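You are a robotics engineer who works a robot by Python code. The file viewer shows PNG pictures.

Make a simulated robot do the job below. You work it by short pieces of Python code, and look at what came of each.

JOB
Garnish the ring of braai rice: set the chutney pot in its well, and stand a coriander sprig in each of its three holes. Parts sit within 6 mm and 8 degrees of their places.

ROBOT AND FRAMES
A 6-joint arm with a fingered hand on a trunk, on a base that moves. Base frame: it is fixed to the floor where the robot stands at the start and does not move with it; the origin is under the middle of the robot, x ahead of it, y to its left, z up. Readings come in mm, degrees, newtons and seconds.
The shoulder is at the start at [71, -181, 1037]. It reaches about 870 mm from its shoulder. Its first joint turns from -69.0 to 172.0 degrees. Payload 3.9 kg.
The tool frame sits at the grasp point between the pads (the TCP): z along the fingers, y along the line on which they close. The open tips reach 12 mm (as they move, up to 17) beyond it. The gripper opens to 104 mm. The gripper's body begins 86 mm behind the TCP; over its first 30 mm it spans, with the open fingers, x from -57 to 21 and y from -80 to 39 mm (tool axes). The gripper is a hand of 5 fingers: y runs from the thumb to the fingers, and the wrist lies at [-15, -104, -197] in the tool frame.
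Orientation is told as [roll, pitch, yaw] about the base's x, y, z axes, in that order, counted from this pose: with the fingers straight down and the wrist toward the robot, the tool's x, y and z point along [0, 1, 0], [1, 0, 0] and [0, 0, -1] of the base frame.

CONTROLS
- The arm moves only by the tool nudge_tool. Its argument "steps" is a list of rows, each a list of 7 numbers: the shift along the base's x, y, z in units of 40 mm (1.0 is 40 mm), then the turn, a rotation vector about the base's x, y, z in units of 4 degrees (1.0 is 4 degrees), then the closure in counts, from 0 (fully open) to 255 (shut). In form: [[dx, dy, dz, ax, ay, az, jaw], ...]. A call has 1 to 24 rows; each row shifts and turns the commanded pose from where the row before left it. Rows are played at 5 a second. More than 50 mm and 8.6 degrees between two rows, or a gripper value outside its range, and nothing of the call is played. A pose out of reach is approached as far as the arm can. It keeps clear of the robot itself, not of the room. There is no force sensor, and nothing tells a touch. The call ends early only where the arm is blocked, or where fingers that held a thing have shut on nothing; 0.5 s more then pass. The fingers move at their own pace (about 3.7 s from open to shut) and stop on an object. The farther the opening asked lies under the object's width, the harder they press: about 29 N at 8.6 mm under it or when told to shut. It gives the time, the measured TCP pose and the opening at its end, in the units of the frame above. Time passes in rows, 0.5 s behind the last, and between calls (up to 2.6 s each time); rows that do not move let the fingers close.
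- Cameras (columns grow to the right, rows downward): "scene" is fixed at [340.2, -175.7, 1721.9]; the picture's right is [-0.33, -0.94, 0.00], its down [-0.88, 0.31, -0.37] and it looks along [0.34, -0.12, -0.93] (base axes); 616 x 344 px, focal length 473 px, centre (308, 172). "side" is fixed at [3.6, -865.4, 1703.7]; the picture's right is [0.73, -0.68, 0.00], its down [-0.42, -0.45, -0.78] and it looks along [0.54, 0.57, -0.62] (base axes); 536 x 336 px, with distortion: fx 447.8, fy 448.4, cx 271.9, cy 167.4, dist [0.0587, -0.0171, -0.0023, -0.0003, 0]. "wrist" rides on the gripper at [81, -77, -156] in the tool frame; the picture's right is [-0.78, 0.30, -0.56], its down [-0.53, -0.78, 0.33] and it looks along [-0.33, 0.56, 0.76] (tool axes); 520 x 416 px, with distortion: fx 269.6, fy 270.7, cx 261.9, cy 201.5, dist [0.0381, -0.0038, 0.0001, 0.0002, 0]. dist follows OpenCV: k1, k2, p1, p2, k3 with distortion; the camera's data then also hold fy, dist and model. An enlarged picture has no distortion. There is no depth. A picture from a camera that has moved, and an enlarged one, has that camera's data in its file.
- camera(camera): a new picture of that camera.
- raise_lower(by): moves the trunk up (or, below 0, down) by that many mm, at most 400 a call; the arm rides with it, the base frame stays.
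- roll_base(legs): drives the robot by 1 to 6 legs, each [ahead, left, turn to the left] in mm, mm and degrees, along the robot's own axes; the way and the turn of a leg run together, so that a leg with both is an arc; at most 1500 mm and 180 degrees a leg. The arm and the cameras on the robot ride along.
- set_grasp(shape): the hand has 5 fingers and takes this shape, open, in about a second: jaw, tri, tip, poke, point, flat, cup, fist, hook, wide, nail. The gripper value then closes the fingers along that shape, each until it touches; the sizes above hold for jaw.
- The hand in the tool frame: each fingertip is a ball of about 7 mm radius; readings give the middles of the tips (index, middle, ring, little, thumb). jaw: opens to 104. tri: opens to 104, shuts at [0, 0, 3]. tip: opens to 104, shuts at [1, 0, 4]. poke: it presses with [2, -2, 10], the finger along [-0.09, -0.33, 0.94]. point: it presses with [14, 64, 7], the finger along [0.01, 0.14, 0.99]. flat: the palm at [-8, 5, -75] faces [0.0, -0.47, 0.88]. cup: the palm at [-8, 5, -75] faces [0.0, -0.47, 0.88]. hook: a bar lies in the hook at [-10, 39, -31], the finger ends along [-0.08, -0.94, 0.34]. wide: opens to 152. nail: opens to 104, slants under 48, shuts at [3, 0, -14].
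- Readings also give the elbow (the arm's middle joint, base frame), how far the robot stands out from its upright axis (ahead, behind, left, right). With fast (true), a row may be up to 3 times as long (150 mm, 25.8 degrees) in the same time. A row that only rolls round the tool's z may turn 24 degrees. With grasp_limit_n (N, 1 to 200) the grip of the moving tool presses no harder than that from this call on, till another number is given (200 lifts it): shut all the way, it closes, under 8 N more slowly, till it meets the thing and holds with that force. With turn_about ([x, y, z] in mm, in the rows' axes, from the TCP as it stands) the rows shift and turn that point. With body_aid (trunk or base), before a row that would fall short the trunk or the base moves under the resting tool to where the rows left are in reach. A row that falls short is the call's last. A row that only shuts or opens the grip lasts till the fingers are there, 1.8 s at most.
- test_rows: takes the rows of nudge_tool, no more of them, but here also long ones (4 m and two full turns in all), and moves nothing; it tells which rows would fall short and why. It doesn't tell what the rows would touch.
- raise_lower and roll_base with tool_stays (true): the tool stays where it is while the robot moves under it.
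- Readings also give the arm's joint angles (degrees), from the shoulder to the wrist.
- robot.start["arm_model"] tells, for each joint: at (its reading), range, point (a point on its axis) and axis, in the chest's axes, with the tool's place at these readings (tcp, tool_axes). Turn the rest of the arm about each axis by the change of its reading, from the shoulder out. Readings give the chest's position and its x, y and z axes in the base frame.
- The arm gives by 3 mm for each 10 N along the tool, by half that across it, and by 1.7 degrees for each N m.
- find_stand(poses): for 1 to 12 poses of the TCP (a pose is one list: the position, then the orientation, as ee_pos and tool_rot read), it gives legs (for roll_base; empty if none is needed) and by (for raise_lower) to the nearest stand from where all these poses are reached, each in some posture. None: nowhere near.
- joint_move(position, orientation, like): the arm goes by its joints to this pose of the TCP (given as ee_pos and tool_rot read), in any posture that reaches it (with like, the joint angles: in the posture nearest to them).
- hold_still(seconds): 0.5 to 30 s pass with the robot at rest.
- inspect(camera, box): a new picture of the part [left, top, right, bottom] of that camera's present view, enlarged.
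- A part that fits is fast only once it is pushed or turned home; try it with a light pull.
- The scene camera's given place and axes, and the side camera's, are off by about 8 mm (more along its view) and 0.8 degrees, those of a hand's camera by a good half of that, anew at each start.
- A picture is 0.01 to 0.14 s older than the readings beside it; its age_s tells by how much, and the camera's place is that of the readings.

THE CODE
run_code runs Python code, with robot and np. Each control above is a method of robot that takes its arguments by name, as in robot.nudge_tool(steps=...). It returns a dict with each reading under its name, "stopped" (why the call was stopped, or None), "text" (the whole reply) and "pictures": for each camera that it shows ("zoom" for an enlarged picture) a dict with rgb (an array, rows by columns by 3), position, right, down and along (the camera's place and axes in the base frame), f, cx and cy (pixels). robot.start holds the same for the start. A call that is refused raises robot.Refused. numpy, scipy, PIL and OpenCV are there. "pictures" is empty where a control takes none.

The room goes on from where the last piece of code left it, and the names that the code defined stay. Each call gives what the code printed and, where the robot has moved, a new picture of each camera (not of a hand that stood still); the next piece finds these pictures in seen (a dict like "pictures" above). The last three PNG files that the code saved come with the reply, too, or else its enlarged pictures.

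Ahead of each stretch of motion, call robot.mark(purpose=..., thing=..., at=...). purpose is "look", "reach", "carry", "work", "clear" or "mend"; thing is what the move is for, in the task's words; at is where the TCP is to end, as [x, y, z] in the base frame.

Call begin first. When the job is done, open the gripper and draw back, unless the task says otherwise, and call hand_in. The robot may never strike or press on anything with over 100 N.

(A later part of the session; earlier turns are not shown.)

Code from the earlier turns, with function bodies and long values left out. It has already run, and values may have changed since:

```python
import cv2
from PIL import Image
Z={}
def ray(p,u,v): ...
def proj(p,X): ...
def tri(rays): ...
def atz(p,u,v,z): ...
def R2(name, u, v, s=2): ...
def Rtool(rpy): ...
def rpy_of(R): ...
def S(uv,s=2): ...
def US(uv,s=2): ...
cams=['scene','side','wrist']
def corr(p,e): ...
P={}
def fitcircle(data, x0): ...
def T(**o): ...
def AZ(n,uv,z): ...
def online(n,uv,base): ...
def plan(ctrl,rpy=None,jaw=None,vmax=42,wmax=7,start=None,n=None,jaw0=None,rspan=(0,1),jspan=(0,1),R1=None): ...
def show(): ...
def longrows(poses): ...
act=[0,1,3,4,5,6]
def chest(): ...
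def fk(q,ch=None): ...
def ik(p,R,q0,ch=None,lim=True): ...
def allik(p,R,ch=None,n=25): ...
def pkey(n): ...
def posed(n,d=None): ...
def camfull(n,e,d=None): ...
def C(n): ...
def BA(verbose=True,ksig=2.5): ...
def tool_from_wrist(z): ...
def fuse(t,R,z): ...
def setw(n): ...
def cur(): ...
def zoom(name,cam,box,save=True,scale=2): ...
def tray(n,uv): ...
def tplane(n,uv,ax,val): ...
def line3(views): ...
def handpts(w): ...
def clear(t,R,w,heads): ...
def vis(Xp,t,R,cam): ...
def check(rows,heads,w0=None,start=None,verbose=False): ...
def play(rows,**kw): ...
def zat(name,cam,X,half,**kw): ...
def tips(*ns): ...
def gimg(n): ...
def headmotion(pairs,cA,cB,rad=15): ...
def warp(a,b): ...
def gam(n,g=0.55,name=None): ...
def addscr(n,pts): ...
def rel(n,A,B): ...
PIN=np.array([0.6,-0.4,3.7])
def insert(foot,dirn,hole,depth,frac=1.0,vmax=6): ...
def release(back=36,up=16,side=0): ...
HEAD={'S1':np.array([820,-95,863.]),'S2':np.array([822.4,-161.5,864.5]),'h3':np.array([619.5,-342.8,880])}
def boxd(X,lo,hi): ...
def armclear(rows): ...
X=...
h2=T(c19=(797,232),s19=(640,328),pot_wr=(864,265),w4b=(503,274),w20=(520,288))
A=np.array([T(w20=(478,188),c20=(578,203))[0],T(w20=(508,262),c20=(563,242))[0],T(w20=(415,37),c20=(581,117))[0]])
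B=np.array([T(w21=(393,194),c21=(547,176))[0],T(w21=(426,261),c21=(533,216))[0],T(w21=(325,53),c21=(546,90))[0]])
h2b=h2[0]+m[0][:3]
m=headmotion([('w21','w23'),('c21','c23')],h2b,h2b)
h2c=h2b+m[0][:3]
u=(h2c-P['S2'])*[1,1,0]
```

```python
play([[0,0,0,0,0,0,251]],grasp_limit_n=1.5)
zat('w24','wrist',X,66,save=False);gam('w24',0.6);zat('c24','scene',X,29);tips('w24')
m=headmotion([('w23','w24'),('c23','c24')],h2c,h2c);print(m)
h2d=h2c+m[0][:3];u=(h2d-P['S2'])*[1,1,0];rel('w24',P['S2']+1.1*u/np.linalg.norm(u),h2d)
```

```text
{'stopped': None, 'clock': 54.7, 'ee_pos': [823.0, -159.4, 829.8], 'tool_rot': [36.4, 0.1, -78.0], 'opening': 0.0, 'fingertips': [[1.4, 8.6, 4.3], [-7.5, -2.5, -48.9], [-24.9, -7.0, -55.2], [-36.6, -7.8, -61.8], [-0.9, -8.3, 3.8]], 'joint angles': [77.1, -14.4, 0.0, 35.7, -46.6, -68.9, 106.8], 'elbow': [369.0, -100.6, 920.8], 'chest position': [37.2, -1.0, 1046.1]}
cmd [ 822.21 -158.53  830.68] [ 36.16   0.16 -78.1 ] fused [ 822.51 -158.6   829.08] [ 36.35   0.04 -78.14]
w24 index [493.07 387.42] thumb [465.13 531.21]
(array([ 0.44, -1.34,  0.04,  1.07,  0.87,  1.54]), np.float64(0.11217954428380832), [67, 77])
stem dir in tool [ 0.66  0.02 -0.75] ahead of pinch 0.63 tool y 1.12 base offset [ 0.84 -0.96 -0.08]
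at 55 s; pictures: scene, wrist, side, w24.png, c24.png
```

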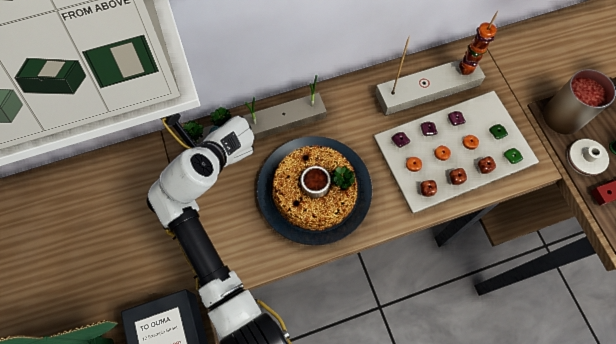

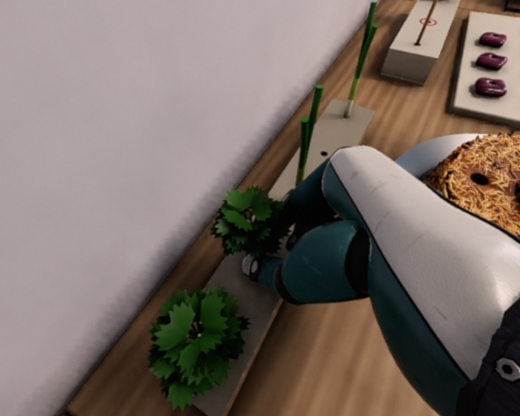

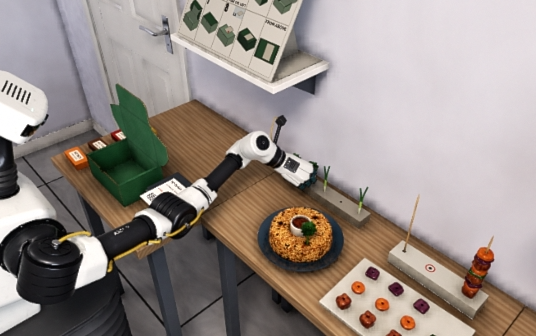

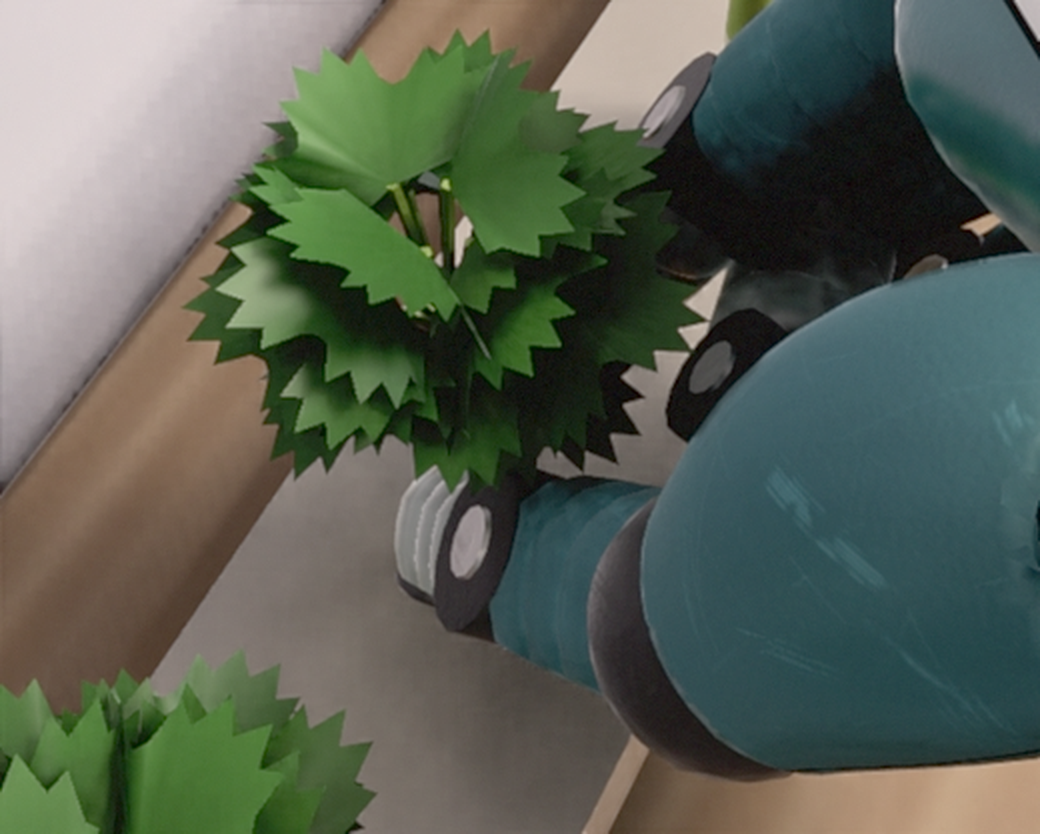

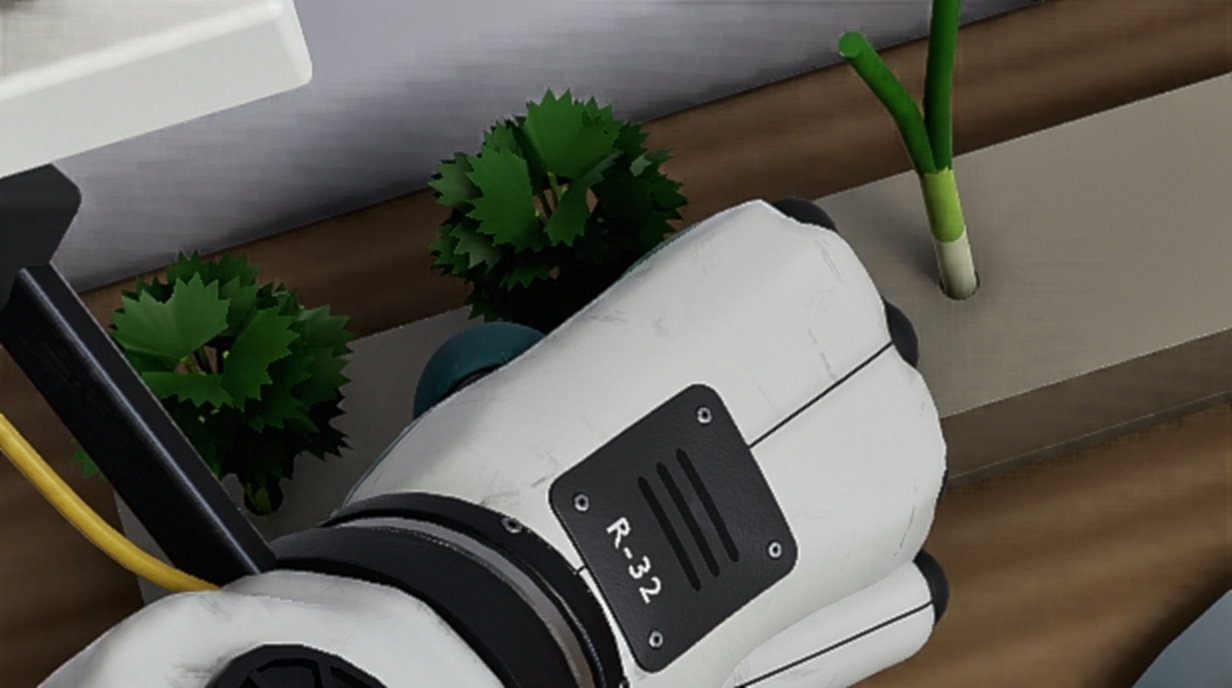

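```python
for th in(39,41.5):
  for ps in(0,-15,-30,-90,-100,-110,-120,-130,-140):
    for h in(20,):
        Rp=Rtool([th,0,ps]);pin=P['H1']+[0,0,h];tp=pin-Rp@PIN;q,e=ik(tp,Rp,[64,4,0,61,-10,-54,17-ps])
        c=clear(tp,Rp,14,{'h3':HEAD['h3']});up=np.array([0,0,50-h])
        print(th,ps,h,{k:c[k] for k in('pot','ring','h3')},np.round(q[act]),round(e),[vis(P['H1']+[0,0,9],tp+up,Rp,k) for k in cams])
```

```text
39 0 20 {'pot': 3, 'ring': 11, 'h3': 17} [ 65.  27.  72.  57. -87.  15.] 0 [2, -17, -8]
39 -15 20 {'pot': 2, 'ring': 11, 'h3': 13} [ 57.  26.  86.  45. -82.  33.] 0 [0, -26, -8]
39 -30 20 {'pot': 3, 'ring': 11, 'h3': 13} [ 53.  21.  94.  29. -81.  48.] 0 [-4, -17, -8]
39 -90 20 {'pot': 1, 'ring': 11, 'h3': -6} [ 56.  -5.  83. -42. -88.  92.] 0 [-6, 7, -8]
39 -100 20 {'pot': 1, 'ring': 11, 'h3': 8} [ 59.  -7.  76. -50. -91. 102.] 0 [-9, 7, -8]
39 -110 20 {'pot': 1, 'ring': 11, 'h3': 17} [ 63.  -8.  68. -55. -95. 112.] 0 [-10, 11, -8]
39 -120 20 {'pot': 1, 'ring': 11, 'h3': 23} [  67.   -9.   58.  -58. -100.  123.] 0 [-10, 14, -8]
39 -130 20 {'pot': 3, 'ring': 11, 'h3': 26} [  73.   -9.   46.  -58. -105.  135.] 0 [-9, 14, -8]
39 -140 20 {'pot': 4, 'ring': 11, 'h3': 28} [  82.   -9.   28.  -55. -108.  149.] 0 [-10, 15, -8]
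41.5 0 20 {'pot': 3, 'ring': 10, 'h3': 16} [ 65.  28.  71.  60. -86.  15.] 0 [2, -14, -7]
41.5 -15 20 {'pot': 2, 'ring': 10, 'h3': 11} [ 56.  27.  86.  48. -80.  34.] 0 [0, -35, -7]
41.5 -30 20 {'pot': 2, 'ring': 10, 'h3': 11} [ 52.  23.  95.  32. -79.  49.] 0 [-3, -18, -7]
41.5 -90 20 {'pot': -2, 'ring': 10, 'h3': -6} [ 55.  -5.  85. -42. -86.  94.] 0 [-1, 6, -7]
41.5 -100 20 {'pot': -2, 'ring': 10, 'h3': 7} [ 58.  -8.  78. -51. -89. 104.] 0 [-5, 6, -7]
41.5 -110 20 {'pot': -2, 'ring': 10, 'h3': 16} [ 61.  -9.  69. -56. -93. 114.] 0 [-7, 10, -7]
41.5 -120 20 {'pot': -2, 'ring': 10, 'h3': 22} [ 66.  -9.  59. -60. -98. 125.] 0 [-8, 14, -7]
41.5 -130 20 {'pot': 1, 'ring': 10, 'h3': 25} [  72.  -10.   47.  -60. -104.  136.] 0 [-7, 13, -7]
41.5 -140 20 {'pot': 2, 'ring': 10, 'h3': 28} [  80.   -9.   30.  -57. -108.  150.] 0 [-7, 14, -7]
at 55 s; pictures: none, as the robot has not moved
```

```python
print('lit PIP disc',tri([tray('s7',(686,263)),tray('s13',(472,468))]))
print('lit MCP',tri([tray('s8',(333,462)),tray('s16',(190,540)),tray('s15',(462,590)),tray('s7',(690,160))]))
print('th IP disc',tri([tray('w16',(484,540)),tray('c16',(512,372)),tray('s16',(458,231))]))
def overlay(n,w,out):
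    im=cv2.resize((np.clip((Z[n]['rgb']/255.)**0.7,0,1)*255).astype('uint8'),None,fx=2,fy=2);t,R=posed(n);c=C(n)
    for h in handpts(w)[::3]:
        Xw=t+R@h[:3];u=US(proj(c,Xw))[0];cv2.circle(im,(int(u[0]),int(u[1])),int(2*h[3]*c['f']/((Xw-c['position'])@c['along'])),(255,0,0),1)
    Image.fromarray(im).save(out)
overlay('s7',100,'o1.png');overlay('s13',17,'o2.png');overlay('s15',3,'o3.png')
```

```text
lit PIP disc (array([-52.49,  12.08, -45.47]), [np.float64(0.1485390808561251), np.float64(0.14853908085610984)])
lit MCP (array([-49.66,  19.3 , -79.03]), [np.float64(1.1891969723809428), np.float64(2.298808251081906), np.float64(0.7702437127831055), np.float64(2.0796282935208765)])
th IP disc (array([  8.96, -19.75, -17.44]), [np.float64(0.10397183085807128), np.float64(0.1360918753254383), np.float64(0.048698456998206054)])
at 55 s; pictures: o1.png, o2.png, o3.png
```

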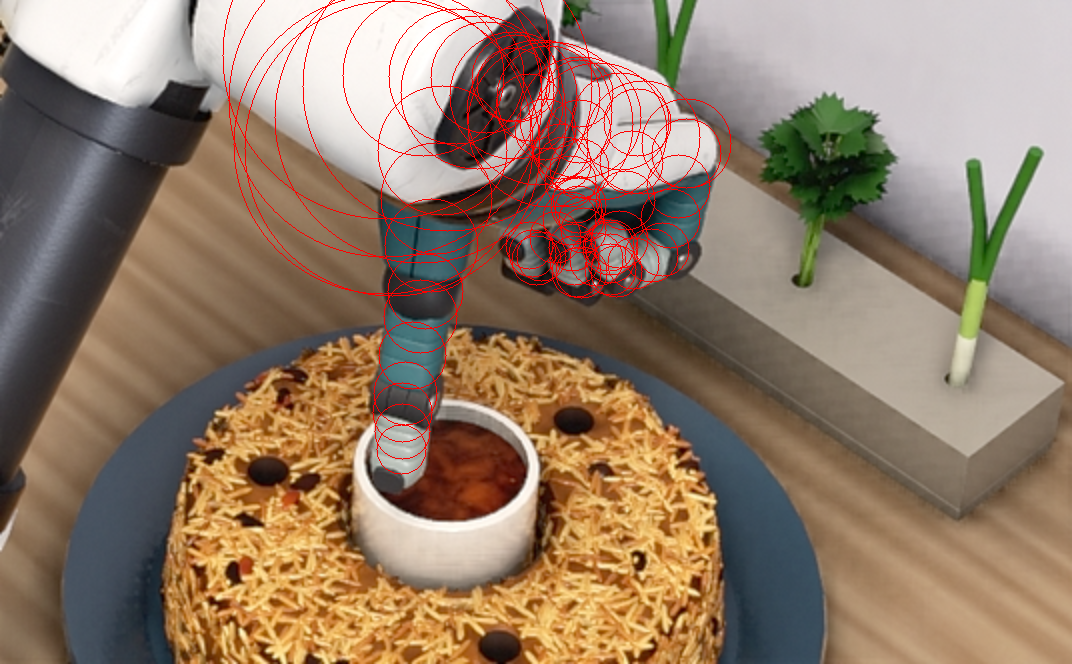

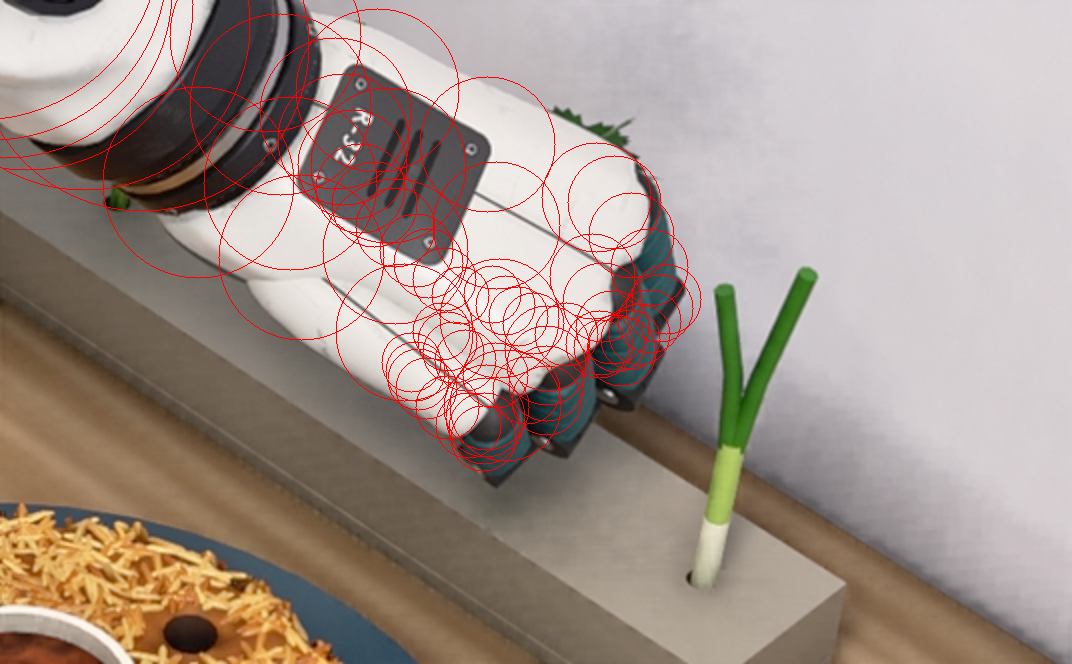

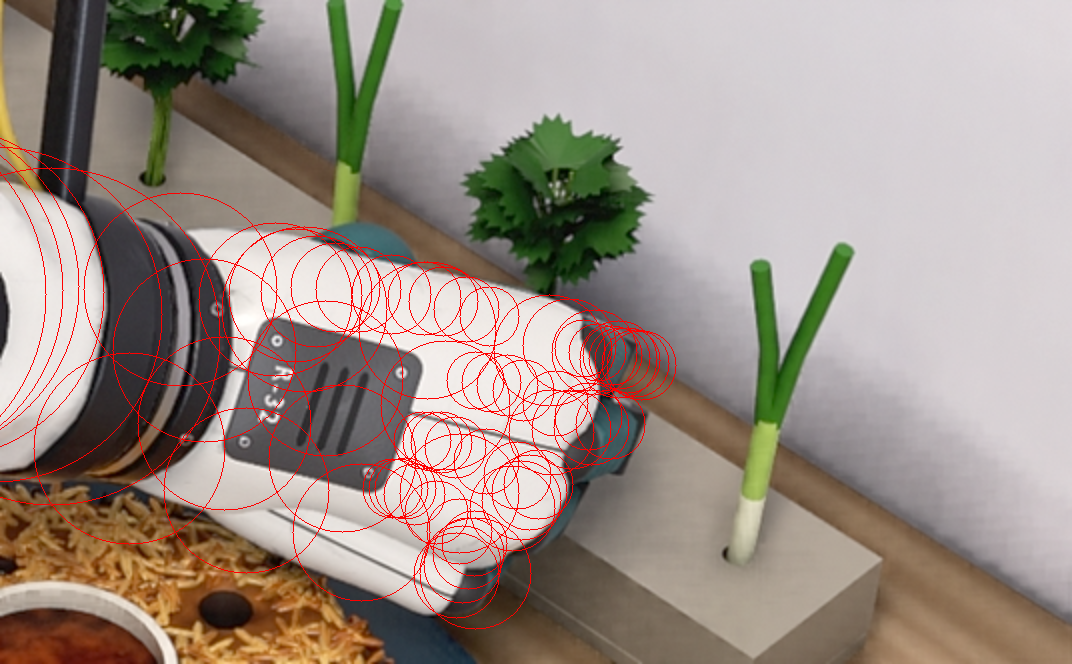

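```python
def drift(a,b,ctool):
    # image shift (mm) of the head between two wrist pictures, in the hand's frame
    t,R=posed(a);c=C(a);Xw=t+R@ctool;u=proj(c,Xw)[0];s=c['f']/((Xw-c['position'])@c['along'])
    g=lambda im:((im[...,1]/255.)**0.6*255).astype('uint8')
    A,B=g(Z[a]['rgb']),g(warp(a,b));m=np.zeros_like(A);cv2.circle(m,(int(u[0]),int(u[1])),int(15*s),1,-1)
    p=cv2.goodFeaturesToTrack(A,60,0.01,4,mask=m);q,st,_=cv2.calcOpticalFlowPyrLK(A,B,p,None,winSize=(21,21),maxLevel=3)
    return np.median((q-p)[:,0],0)/s
t,R=cur();ct=R.T@(h2d-t)
Rp=Rtool([39.5,0,-105]);tp=P['H1']+[1.5,0,51]-Rp@PIN
robot.mark(purpose='carry',thing='coriander sprig',at=[float(x) for x in tp-[0,0,27]])
play(plan([t+[0.6,0,12]],vmax=6))
zat('w25','wrist',cur()[0],66,save=False);dr=drift('w24','w25',ct);print('drift',dr)
if np.linalg.norm(dr)<1.5:
    t,R=cur()
    up=[[0.25/40,0,4/40,0,0,0,251],[0.4/40,0,7/40,0,0,0,251],[0.4/40,0,8/40,0,0,0,251]];t1=t+40*np.sum(up,0)[:3]
    r2=plan([t1+[0,0,40],t1+[-30,-5,62],[715,-250,915],tp+[0,0,25],tp],R1=Rp,vmax=22,rspan=(0.1,0.8),start=(t1,R))
    r2=[[*(np.array(r2[0][:6])+r2[1][:6]).tolist(),251]]+r2[2:];rows=up+r2
    wv=check(rows,{k:HEAD[k] for k in('S1','h3')},verbose=True);av=armclear(rows);r=robot.test_rows(steps=rows);print(r['text'])
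    if 'would fall short' not in r['text'] and min(wv.values())>=5 and min(av.values())>8:
        play(rows);X=cur()[0]
        zat('w26','wrist',X,66,save=False);gam('w26',0.7);zat('c26','scene',X,29,save=False);gam('c26',0.7);zat('s26','side',X-[0,0,10],28,save=False);gam('s26',0.7)
        print('drift',drift('w24','w26',ct))
else: gam('w25',0.6)
```

```text
{'stopped': None, 'clock': 55.8, 'ee_pos': [823.1, -157.2, 841.9], 'tool_rot': [36.3, 0.1, -78.1], 'opening': 0.0, 'fingertips': [[1.5, 6.5, 4.4], [-7.7, -2.8, -49.4], [-25.7, -7.4, -58.1], [-36.4, -8.2, -63.8], [-1.6, -10.1, 2.8]], 'joint angles': [77.9, -14.4, 0.0, 36.3, -46.1, -70.1, 105.7], 'elbow': [373.8, -102.8, 928.2], 'chest position': [37.5, -1.1, 1046.1]}
cmd [ 822.81 -158.53  842.68] [ 36.16   0.16 -78.1 ] fused [ 823.25 -157.28  842.44] [ 36.27   0.07 -78.11]
drift [-3.54  3.05]
at 56 s; pictures: scene, wrist, side, w25.png
```

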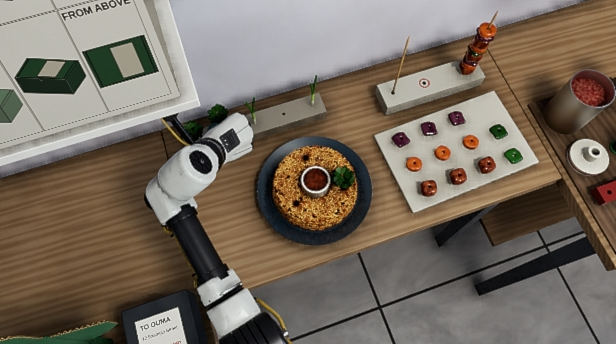

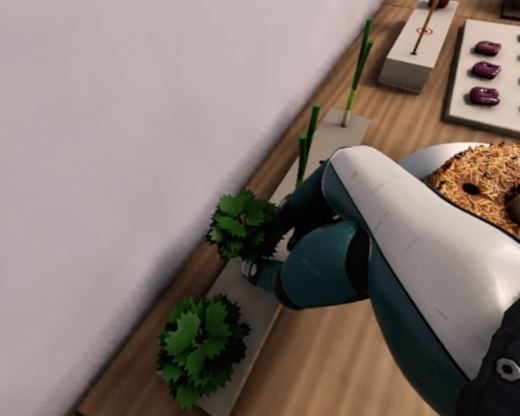

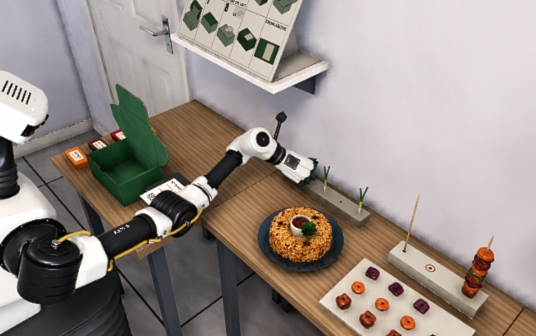

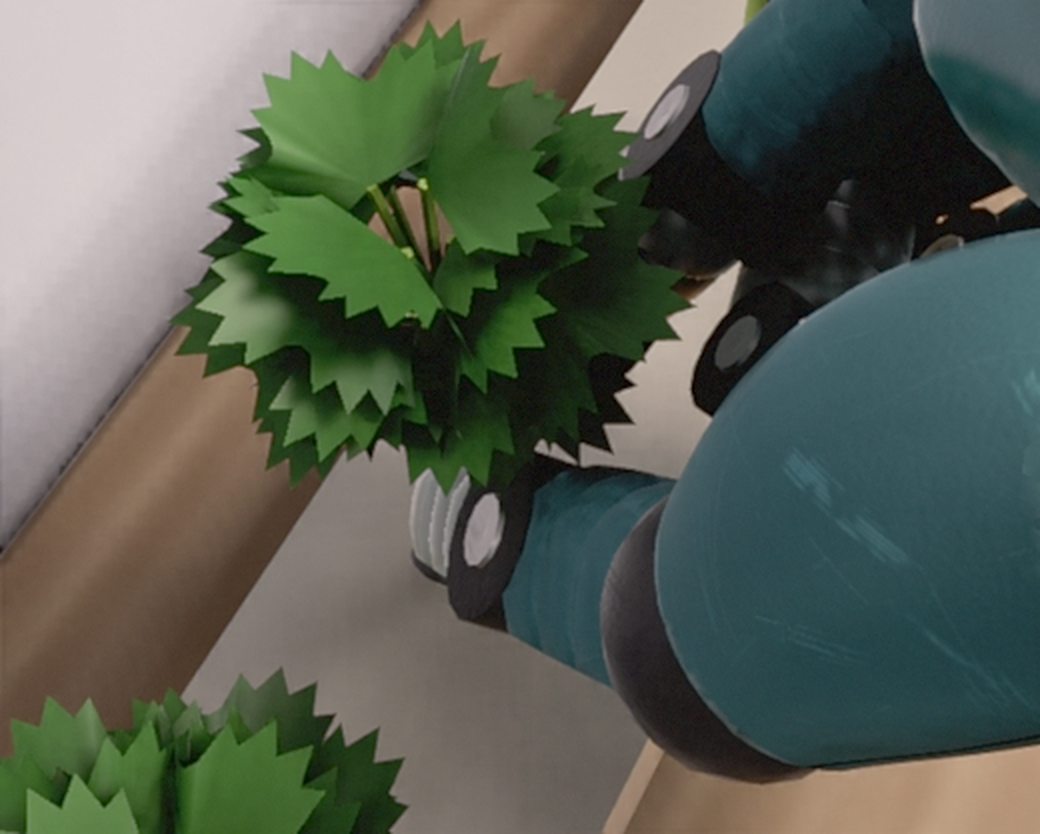

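```python
X=cur()[0];zat('c25','scene',X,29);zat('s25','side',X,28,save=False);gam('s25',0.7);zat('w25b','wrist',X,66,save=False);print(drift('w25','w25b',ct))
m=headmotion([('w24','w25'),('c24','c25')],h2d,h2d+[5,4,12]);print(m)
h2e=h2d+m[0][:3];u=(h2e-P['S2'])*[1,1,0];print(h2e,np.degrees(np.arctan(np.linalg.norm(u)/(h2e[2]-811))))
for k in(1.1,0,-1.1): rel('w25',P['S2']+k*u/np.linalg.norm(u),h2e)
for n,h in(('w9',[830.2,-286.2,865.8]),('w16',[618.7,-345.5,918.5]),('w20',h2[0]),('w21',h2b),('w23',h2c),('w24',h2d),('w25',h2e)):
    t,R=posed(n);print(n,R.T@(h-t))
```

```text
[-0.01 -0.01]
(array([ 3.48,  4.15,  8.94, -0.96,  0.76,  3.15]), np.float64(0.1622982543988049), [63, 62])
[ 832.69 -154.53  872.83] 9.293275584124341
stem dir in tool [ 0.7  -0.03 -0.71] ahead of pinch 2.4 tool y 0.65 base offset [ 2.46 -0.14 -0.32]
stem dir in tool [ 0.71 -0.03 -0.7 ] ahead of pinch 1.83 tool y 0.77 base offset [ 1.93 -0.38 -0.26]
stem dir in tool [ 0.72 -0.04 -0.69] ahead of pinch 1.25 tool y 0.88 base offset [ 1.4  -0.61 -0.19]
w9 [ 25.9   -3.82 -16.25]
w16 [ 33.52  -1.28 -14.8 ]
w20 [ 21.06  -1.12 -28.8 ]
w21 [ 27.64  -1.36 -22.74]
w23 [ 25.59  -0.07 -24.11]
w24 [ 25.9    1.43 -24.16]
w25 [ 25.88  -0.77 -18.7 ]
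at 56 s; pictures: c25.png, s25.png
```

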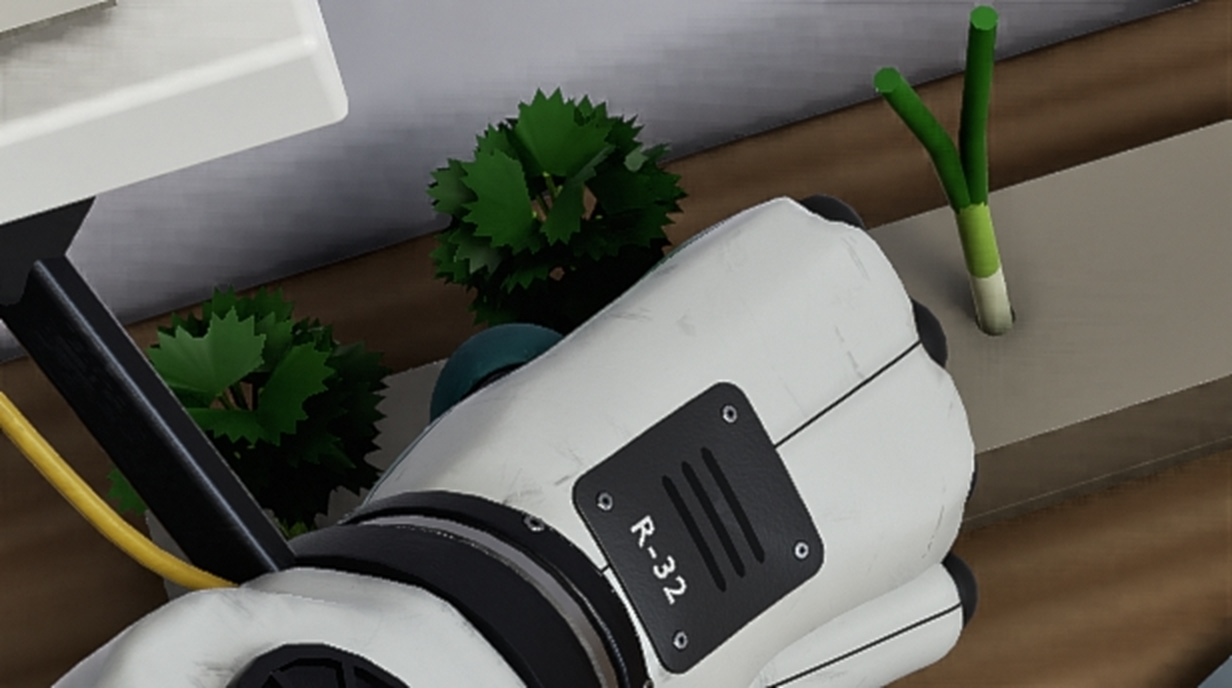

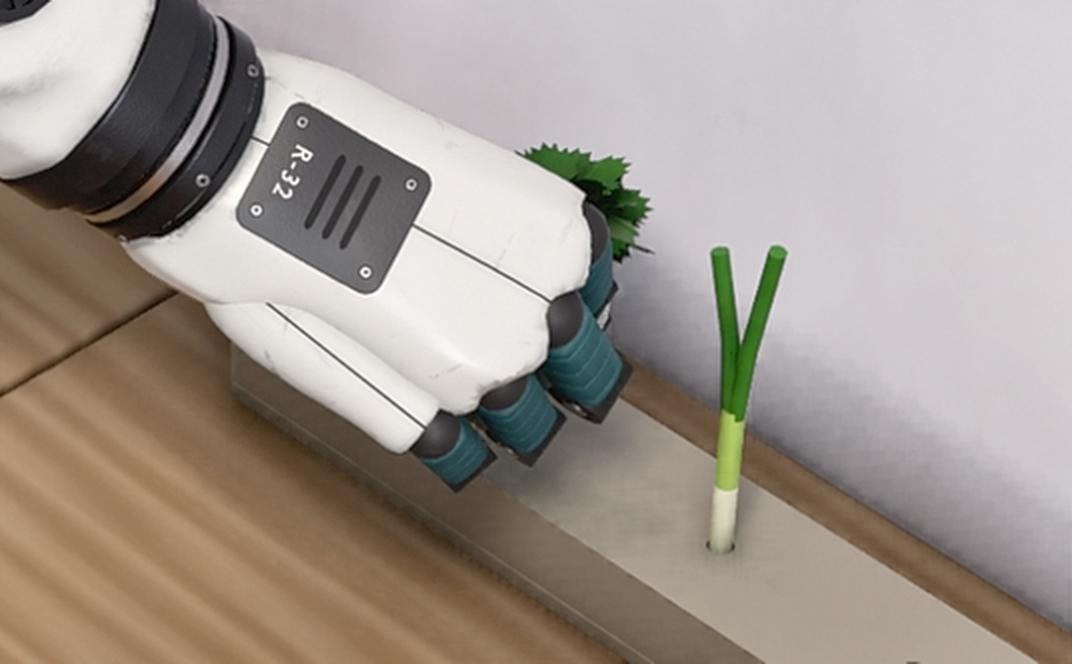

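```python
D={'w13 open17':('w13',(458,620),(712,-12)),'w23 open12':('w23',(446,614),(680,66)),'w14 held':('w14',(476,546),(694,52)),'w15 held':('w15',(484,540),(702,45)),'w21 pushed':('w21',(492,551),(683,117)),'w24 ok':('w24',(470,543),(665,114)),'w25 slid':('w25',(483,531),(667,112)),'w9 fail':('w9',(513,523),(696,108)),'w10 empty':('w10',(491,487),(654,135))}
for k,(n,a,b) in D.items(): print(k,'thumb IP',tplane(n,a,0,9.0),'index PIP',tplane(n,b,0,13.5))
tiles=[]
for n in('w15','w24','w25','w21'):
    im=(np.clip((warp('w24',n)/255.)**0.5,0,1)*255).astype('uint8').copy();cv2.putText(im,n,(10,30),0,1,(255,255,0),2);tiles.append(im)
Image.fromarray(np.vstack([np.hstack(tiles[:2]),np.hstack(tiles[2:])])).save('cmp.png')
addscr('c23',[(703,413),(774,547),(656,637),(581,500)]);addscr('c24',[(704,415),(775,550),(656,639),(581,502)]);addscr('c25',[(729,413),(801,550),(680,640),(604,501)]);addscr('s25',[(411,184),(365,272),(256,210),(302,122)])
BA(False)
for n in('w23','w24','w25'): print(posed(n)[0])
```

```text
w13 open17 thumb IP [  9.   -27.73 -18.02] index PIP [ 13.5   29.83 -34.28]
w23 open12 thumb IP [  9.   -25.81 -17.62] index PIP [ 13.5   27.9  -36.17]
w14 held thumb IP [  9.   -19.74 -17.15] index PIP [ 13.5   23.49 -35.1 ]
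w15 held thumb IP [  9.   -19.85 -17.44] index PIP [ 13.5   23.41 -35.34]
w21 pushed thumb IP [  9.   -20.06 -16.78] index PIP [ 13.5   21.41 -34.26]
w24 ok thumb IP [  9.   -18.04 -17.22] index PIP [ 13.5   22.67 -35.84]
w25 slid thumb IP [  9.   -20.   -17.34] index PIP [ 13.5   19.64 -34.41]
w9 fail thumb IP [  9.   -20.42 -17.25] index PIP [ 13.5   21.52 -34.94]
w10 empty thumb IP [  9.   -16.34 -16.31] index PIP [ 13.5   18.27 -34.18]
[ 822.74 -158.51  829.36]
[ 822.65 -158.38  829.15]
[ 822.91 -158.02  841.98]
at 56 s; pictures: cmp.png
```

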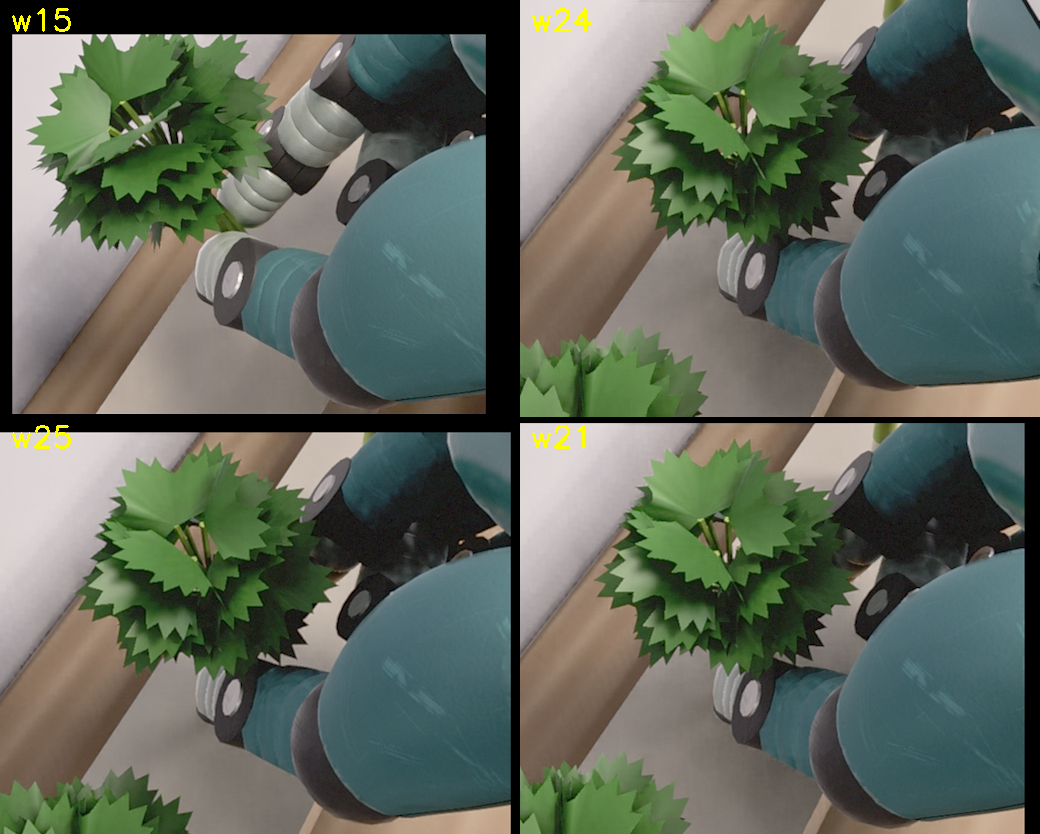

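```python
robot.mark(purpose='mend',thing='coriander sprig',at=[823.5,-158.7,833])
play([[0.1/40,-0.3/40,-4/40,0,0,0,251],[0.2/40,-0.3/40,-4/40,0,0,0,240],[0.4/40,-0.1/40,-1.5/40,0,0,0,220],[0,0,0,0,0,0,220]])
X=cur()[0];zat('w27','wrist',X,66,save=False);gam('w27',0.6);zat('c27','scene',X,29)
m=headmotion([('w23','w27'),('c23','c27')],h2c,h2c);print(m)
h2f=h2c+m[0][:3];u=(h2f-P['S2'])*[1,1,0];print(h2f);dv=rel('w27',P['S2']+1.1*u/np.linalg.norm(u),h2f)
```

```text
{'stopped': None, 'clock': 57.1, 'ee_pos': [823.7, -160.4, 832.1], 'tool_rot': [36.3, 0.1, -78.1], 'opening': 11.2, 'fingertips': [[-0.6, 14.8, 5.2], [-8.2, -4.1, -48.6], [-25.2, -7.0, -56.0], [-35.8, -7.2, -62.1], [0.1, -16.2, 3.4]], 'joint angles': [77.6, -14.2, 0.0, 35.2, -46.4, -68.9, 106.7], 'elbow': [372.5, -101.9, 923.5], 'chest position': [37.2, -1.0, 1046.1]}
cmd [ 823.51 -159.23  833.18] [ 36.16   0.16 -78.1 ] fused [ 823.32 -159.63  832.07] [ 36.3    0.04 -78.17]
(array([-0.97, -3.97,  0.77,  3.25, -0.26, -7.8 ]), np.float64(0.1516694244697122), [38, 53])
[ 827.8  -161.31  864.62]
stem dir in tool [ 0.64  0.05 -0.77] ahead of pinch -0.59 tool y 1.09 base offset [-0.35 -1.19 -0.03]
at 57 s; pictures: scene, wrist, side, w27.png, c27.png
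```

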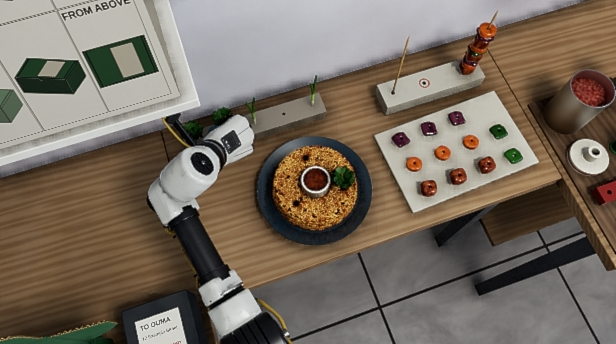

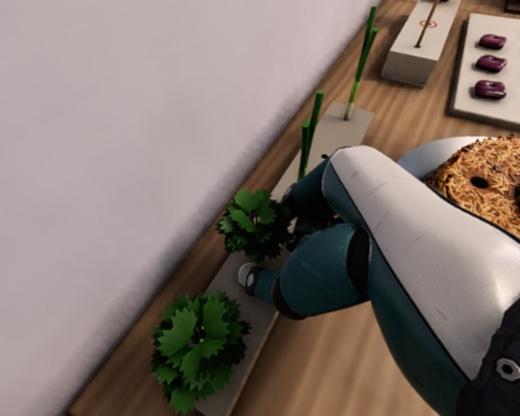

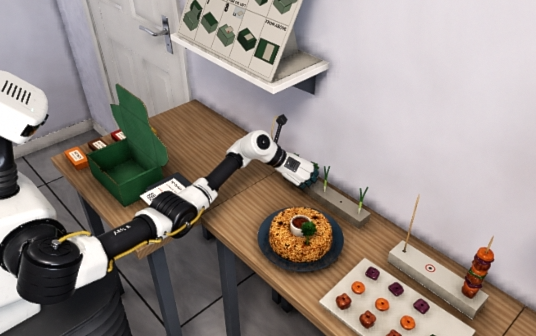

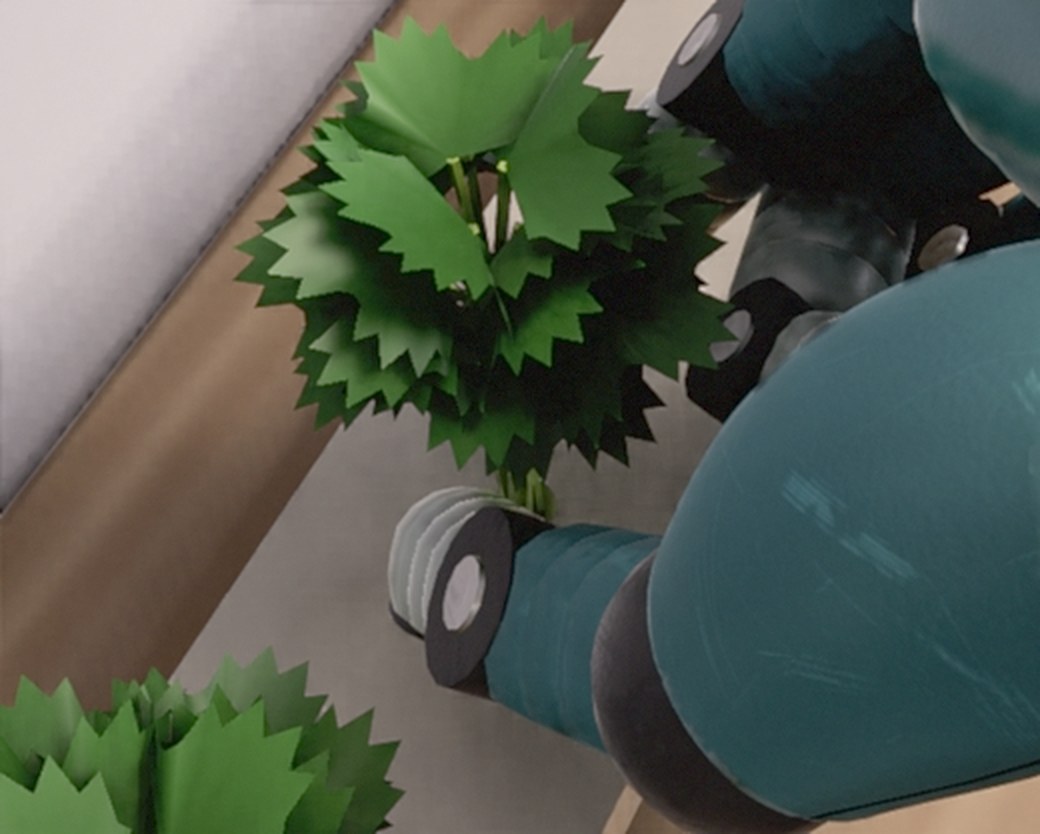

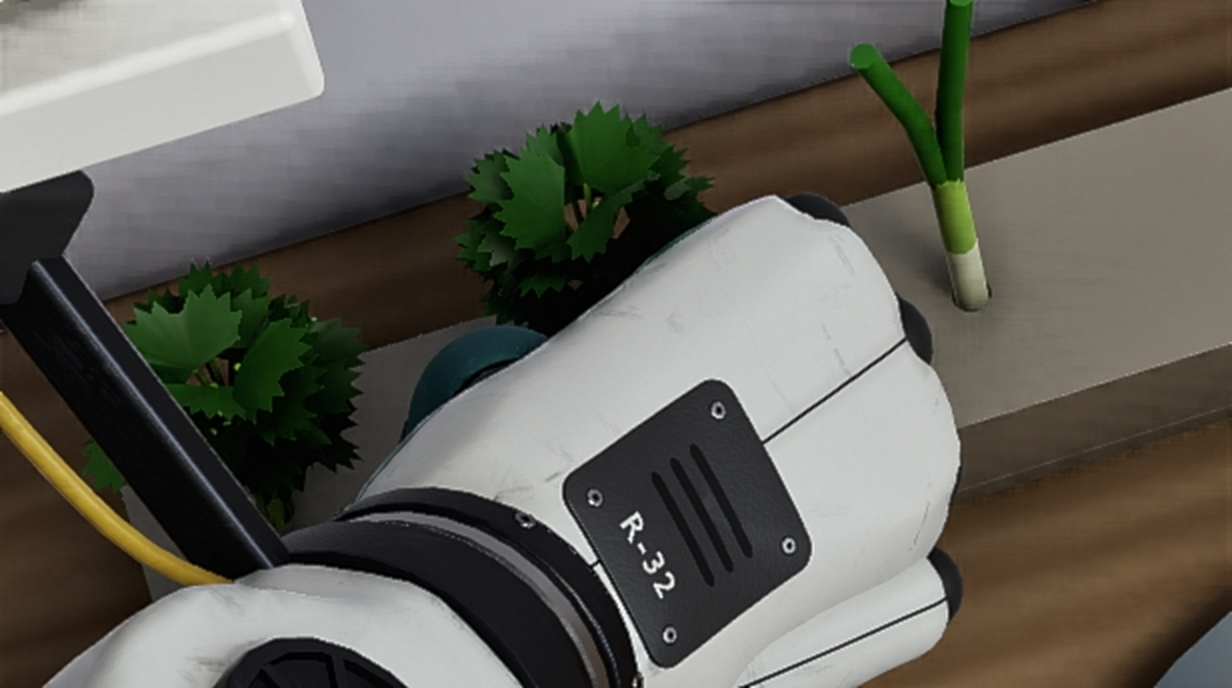

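```python
play([[0,0,0,0,0,0,255],[0,0,0,0,0,0,255]],grasp_limit_n=1.5)
zat('w28','wrist',X,66,save=False);gam('w28',0.6);zat('c28','scene',X,29)
m=headmotion([('w27','w28'),('c27','c28')],h2f,h2f+[1,2,0]);print(m)
h2g=h2f+m[0][:3];u=(h2g-P['S2'])*[1,1,0];print(h2g);dv=rel('w28',P['S2']+1.1*u/np.linalg.norm(u),h2g)
```

```text
{'stopped': None, 'clock': 57.9, 'ee_pos': [823.7, -160.7, 831.8], 'tool_rot': [36.4, 0.1, -78.1], 'opening': 2.7, 'fingertips': [[1.0, 8.6, 5.2], [-7.6, -3.0, -48.8], [-25.3, -7.4, -57.2], [-36.5, -8.2, -62.7], [-0.1, -10.3, 3.0]], 'joint angles': [77.5, -14.2, 0.0, 35.2, -46.4, -68.9, 106.7], 'elbow': [372.5, -101.9, 923.5], 'chest position': [37.4, -1.1, 1046.1]}
cmd [ 823.51 -159.23  833.18] [ 36.16   0.16 -78.1 ] fused [ 823.37 -159.88  831.74] [ 36.37   0.02 -78.18]
(array([ 0.84,  2.9 ,  0.79, -1.35,  0.41,  1.35]), np.float64(0.07246345755400876), [67, 76])
[ 828.64 -158.41  865.41]
stem dir in tool [ 0.65  0.01 -0.76] ahead of pinch 0.04 tool y -0.46 base offset [-0.05  0.46  0.  ]
at 58 s; pictures: scene, wrist, side, w28.png, c28.png
```

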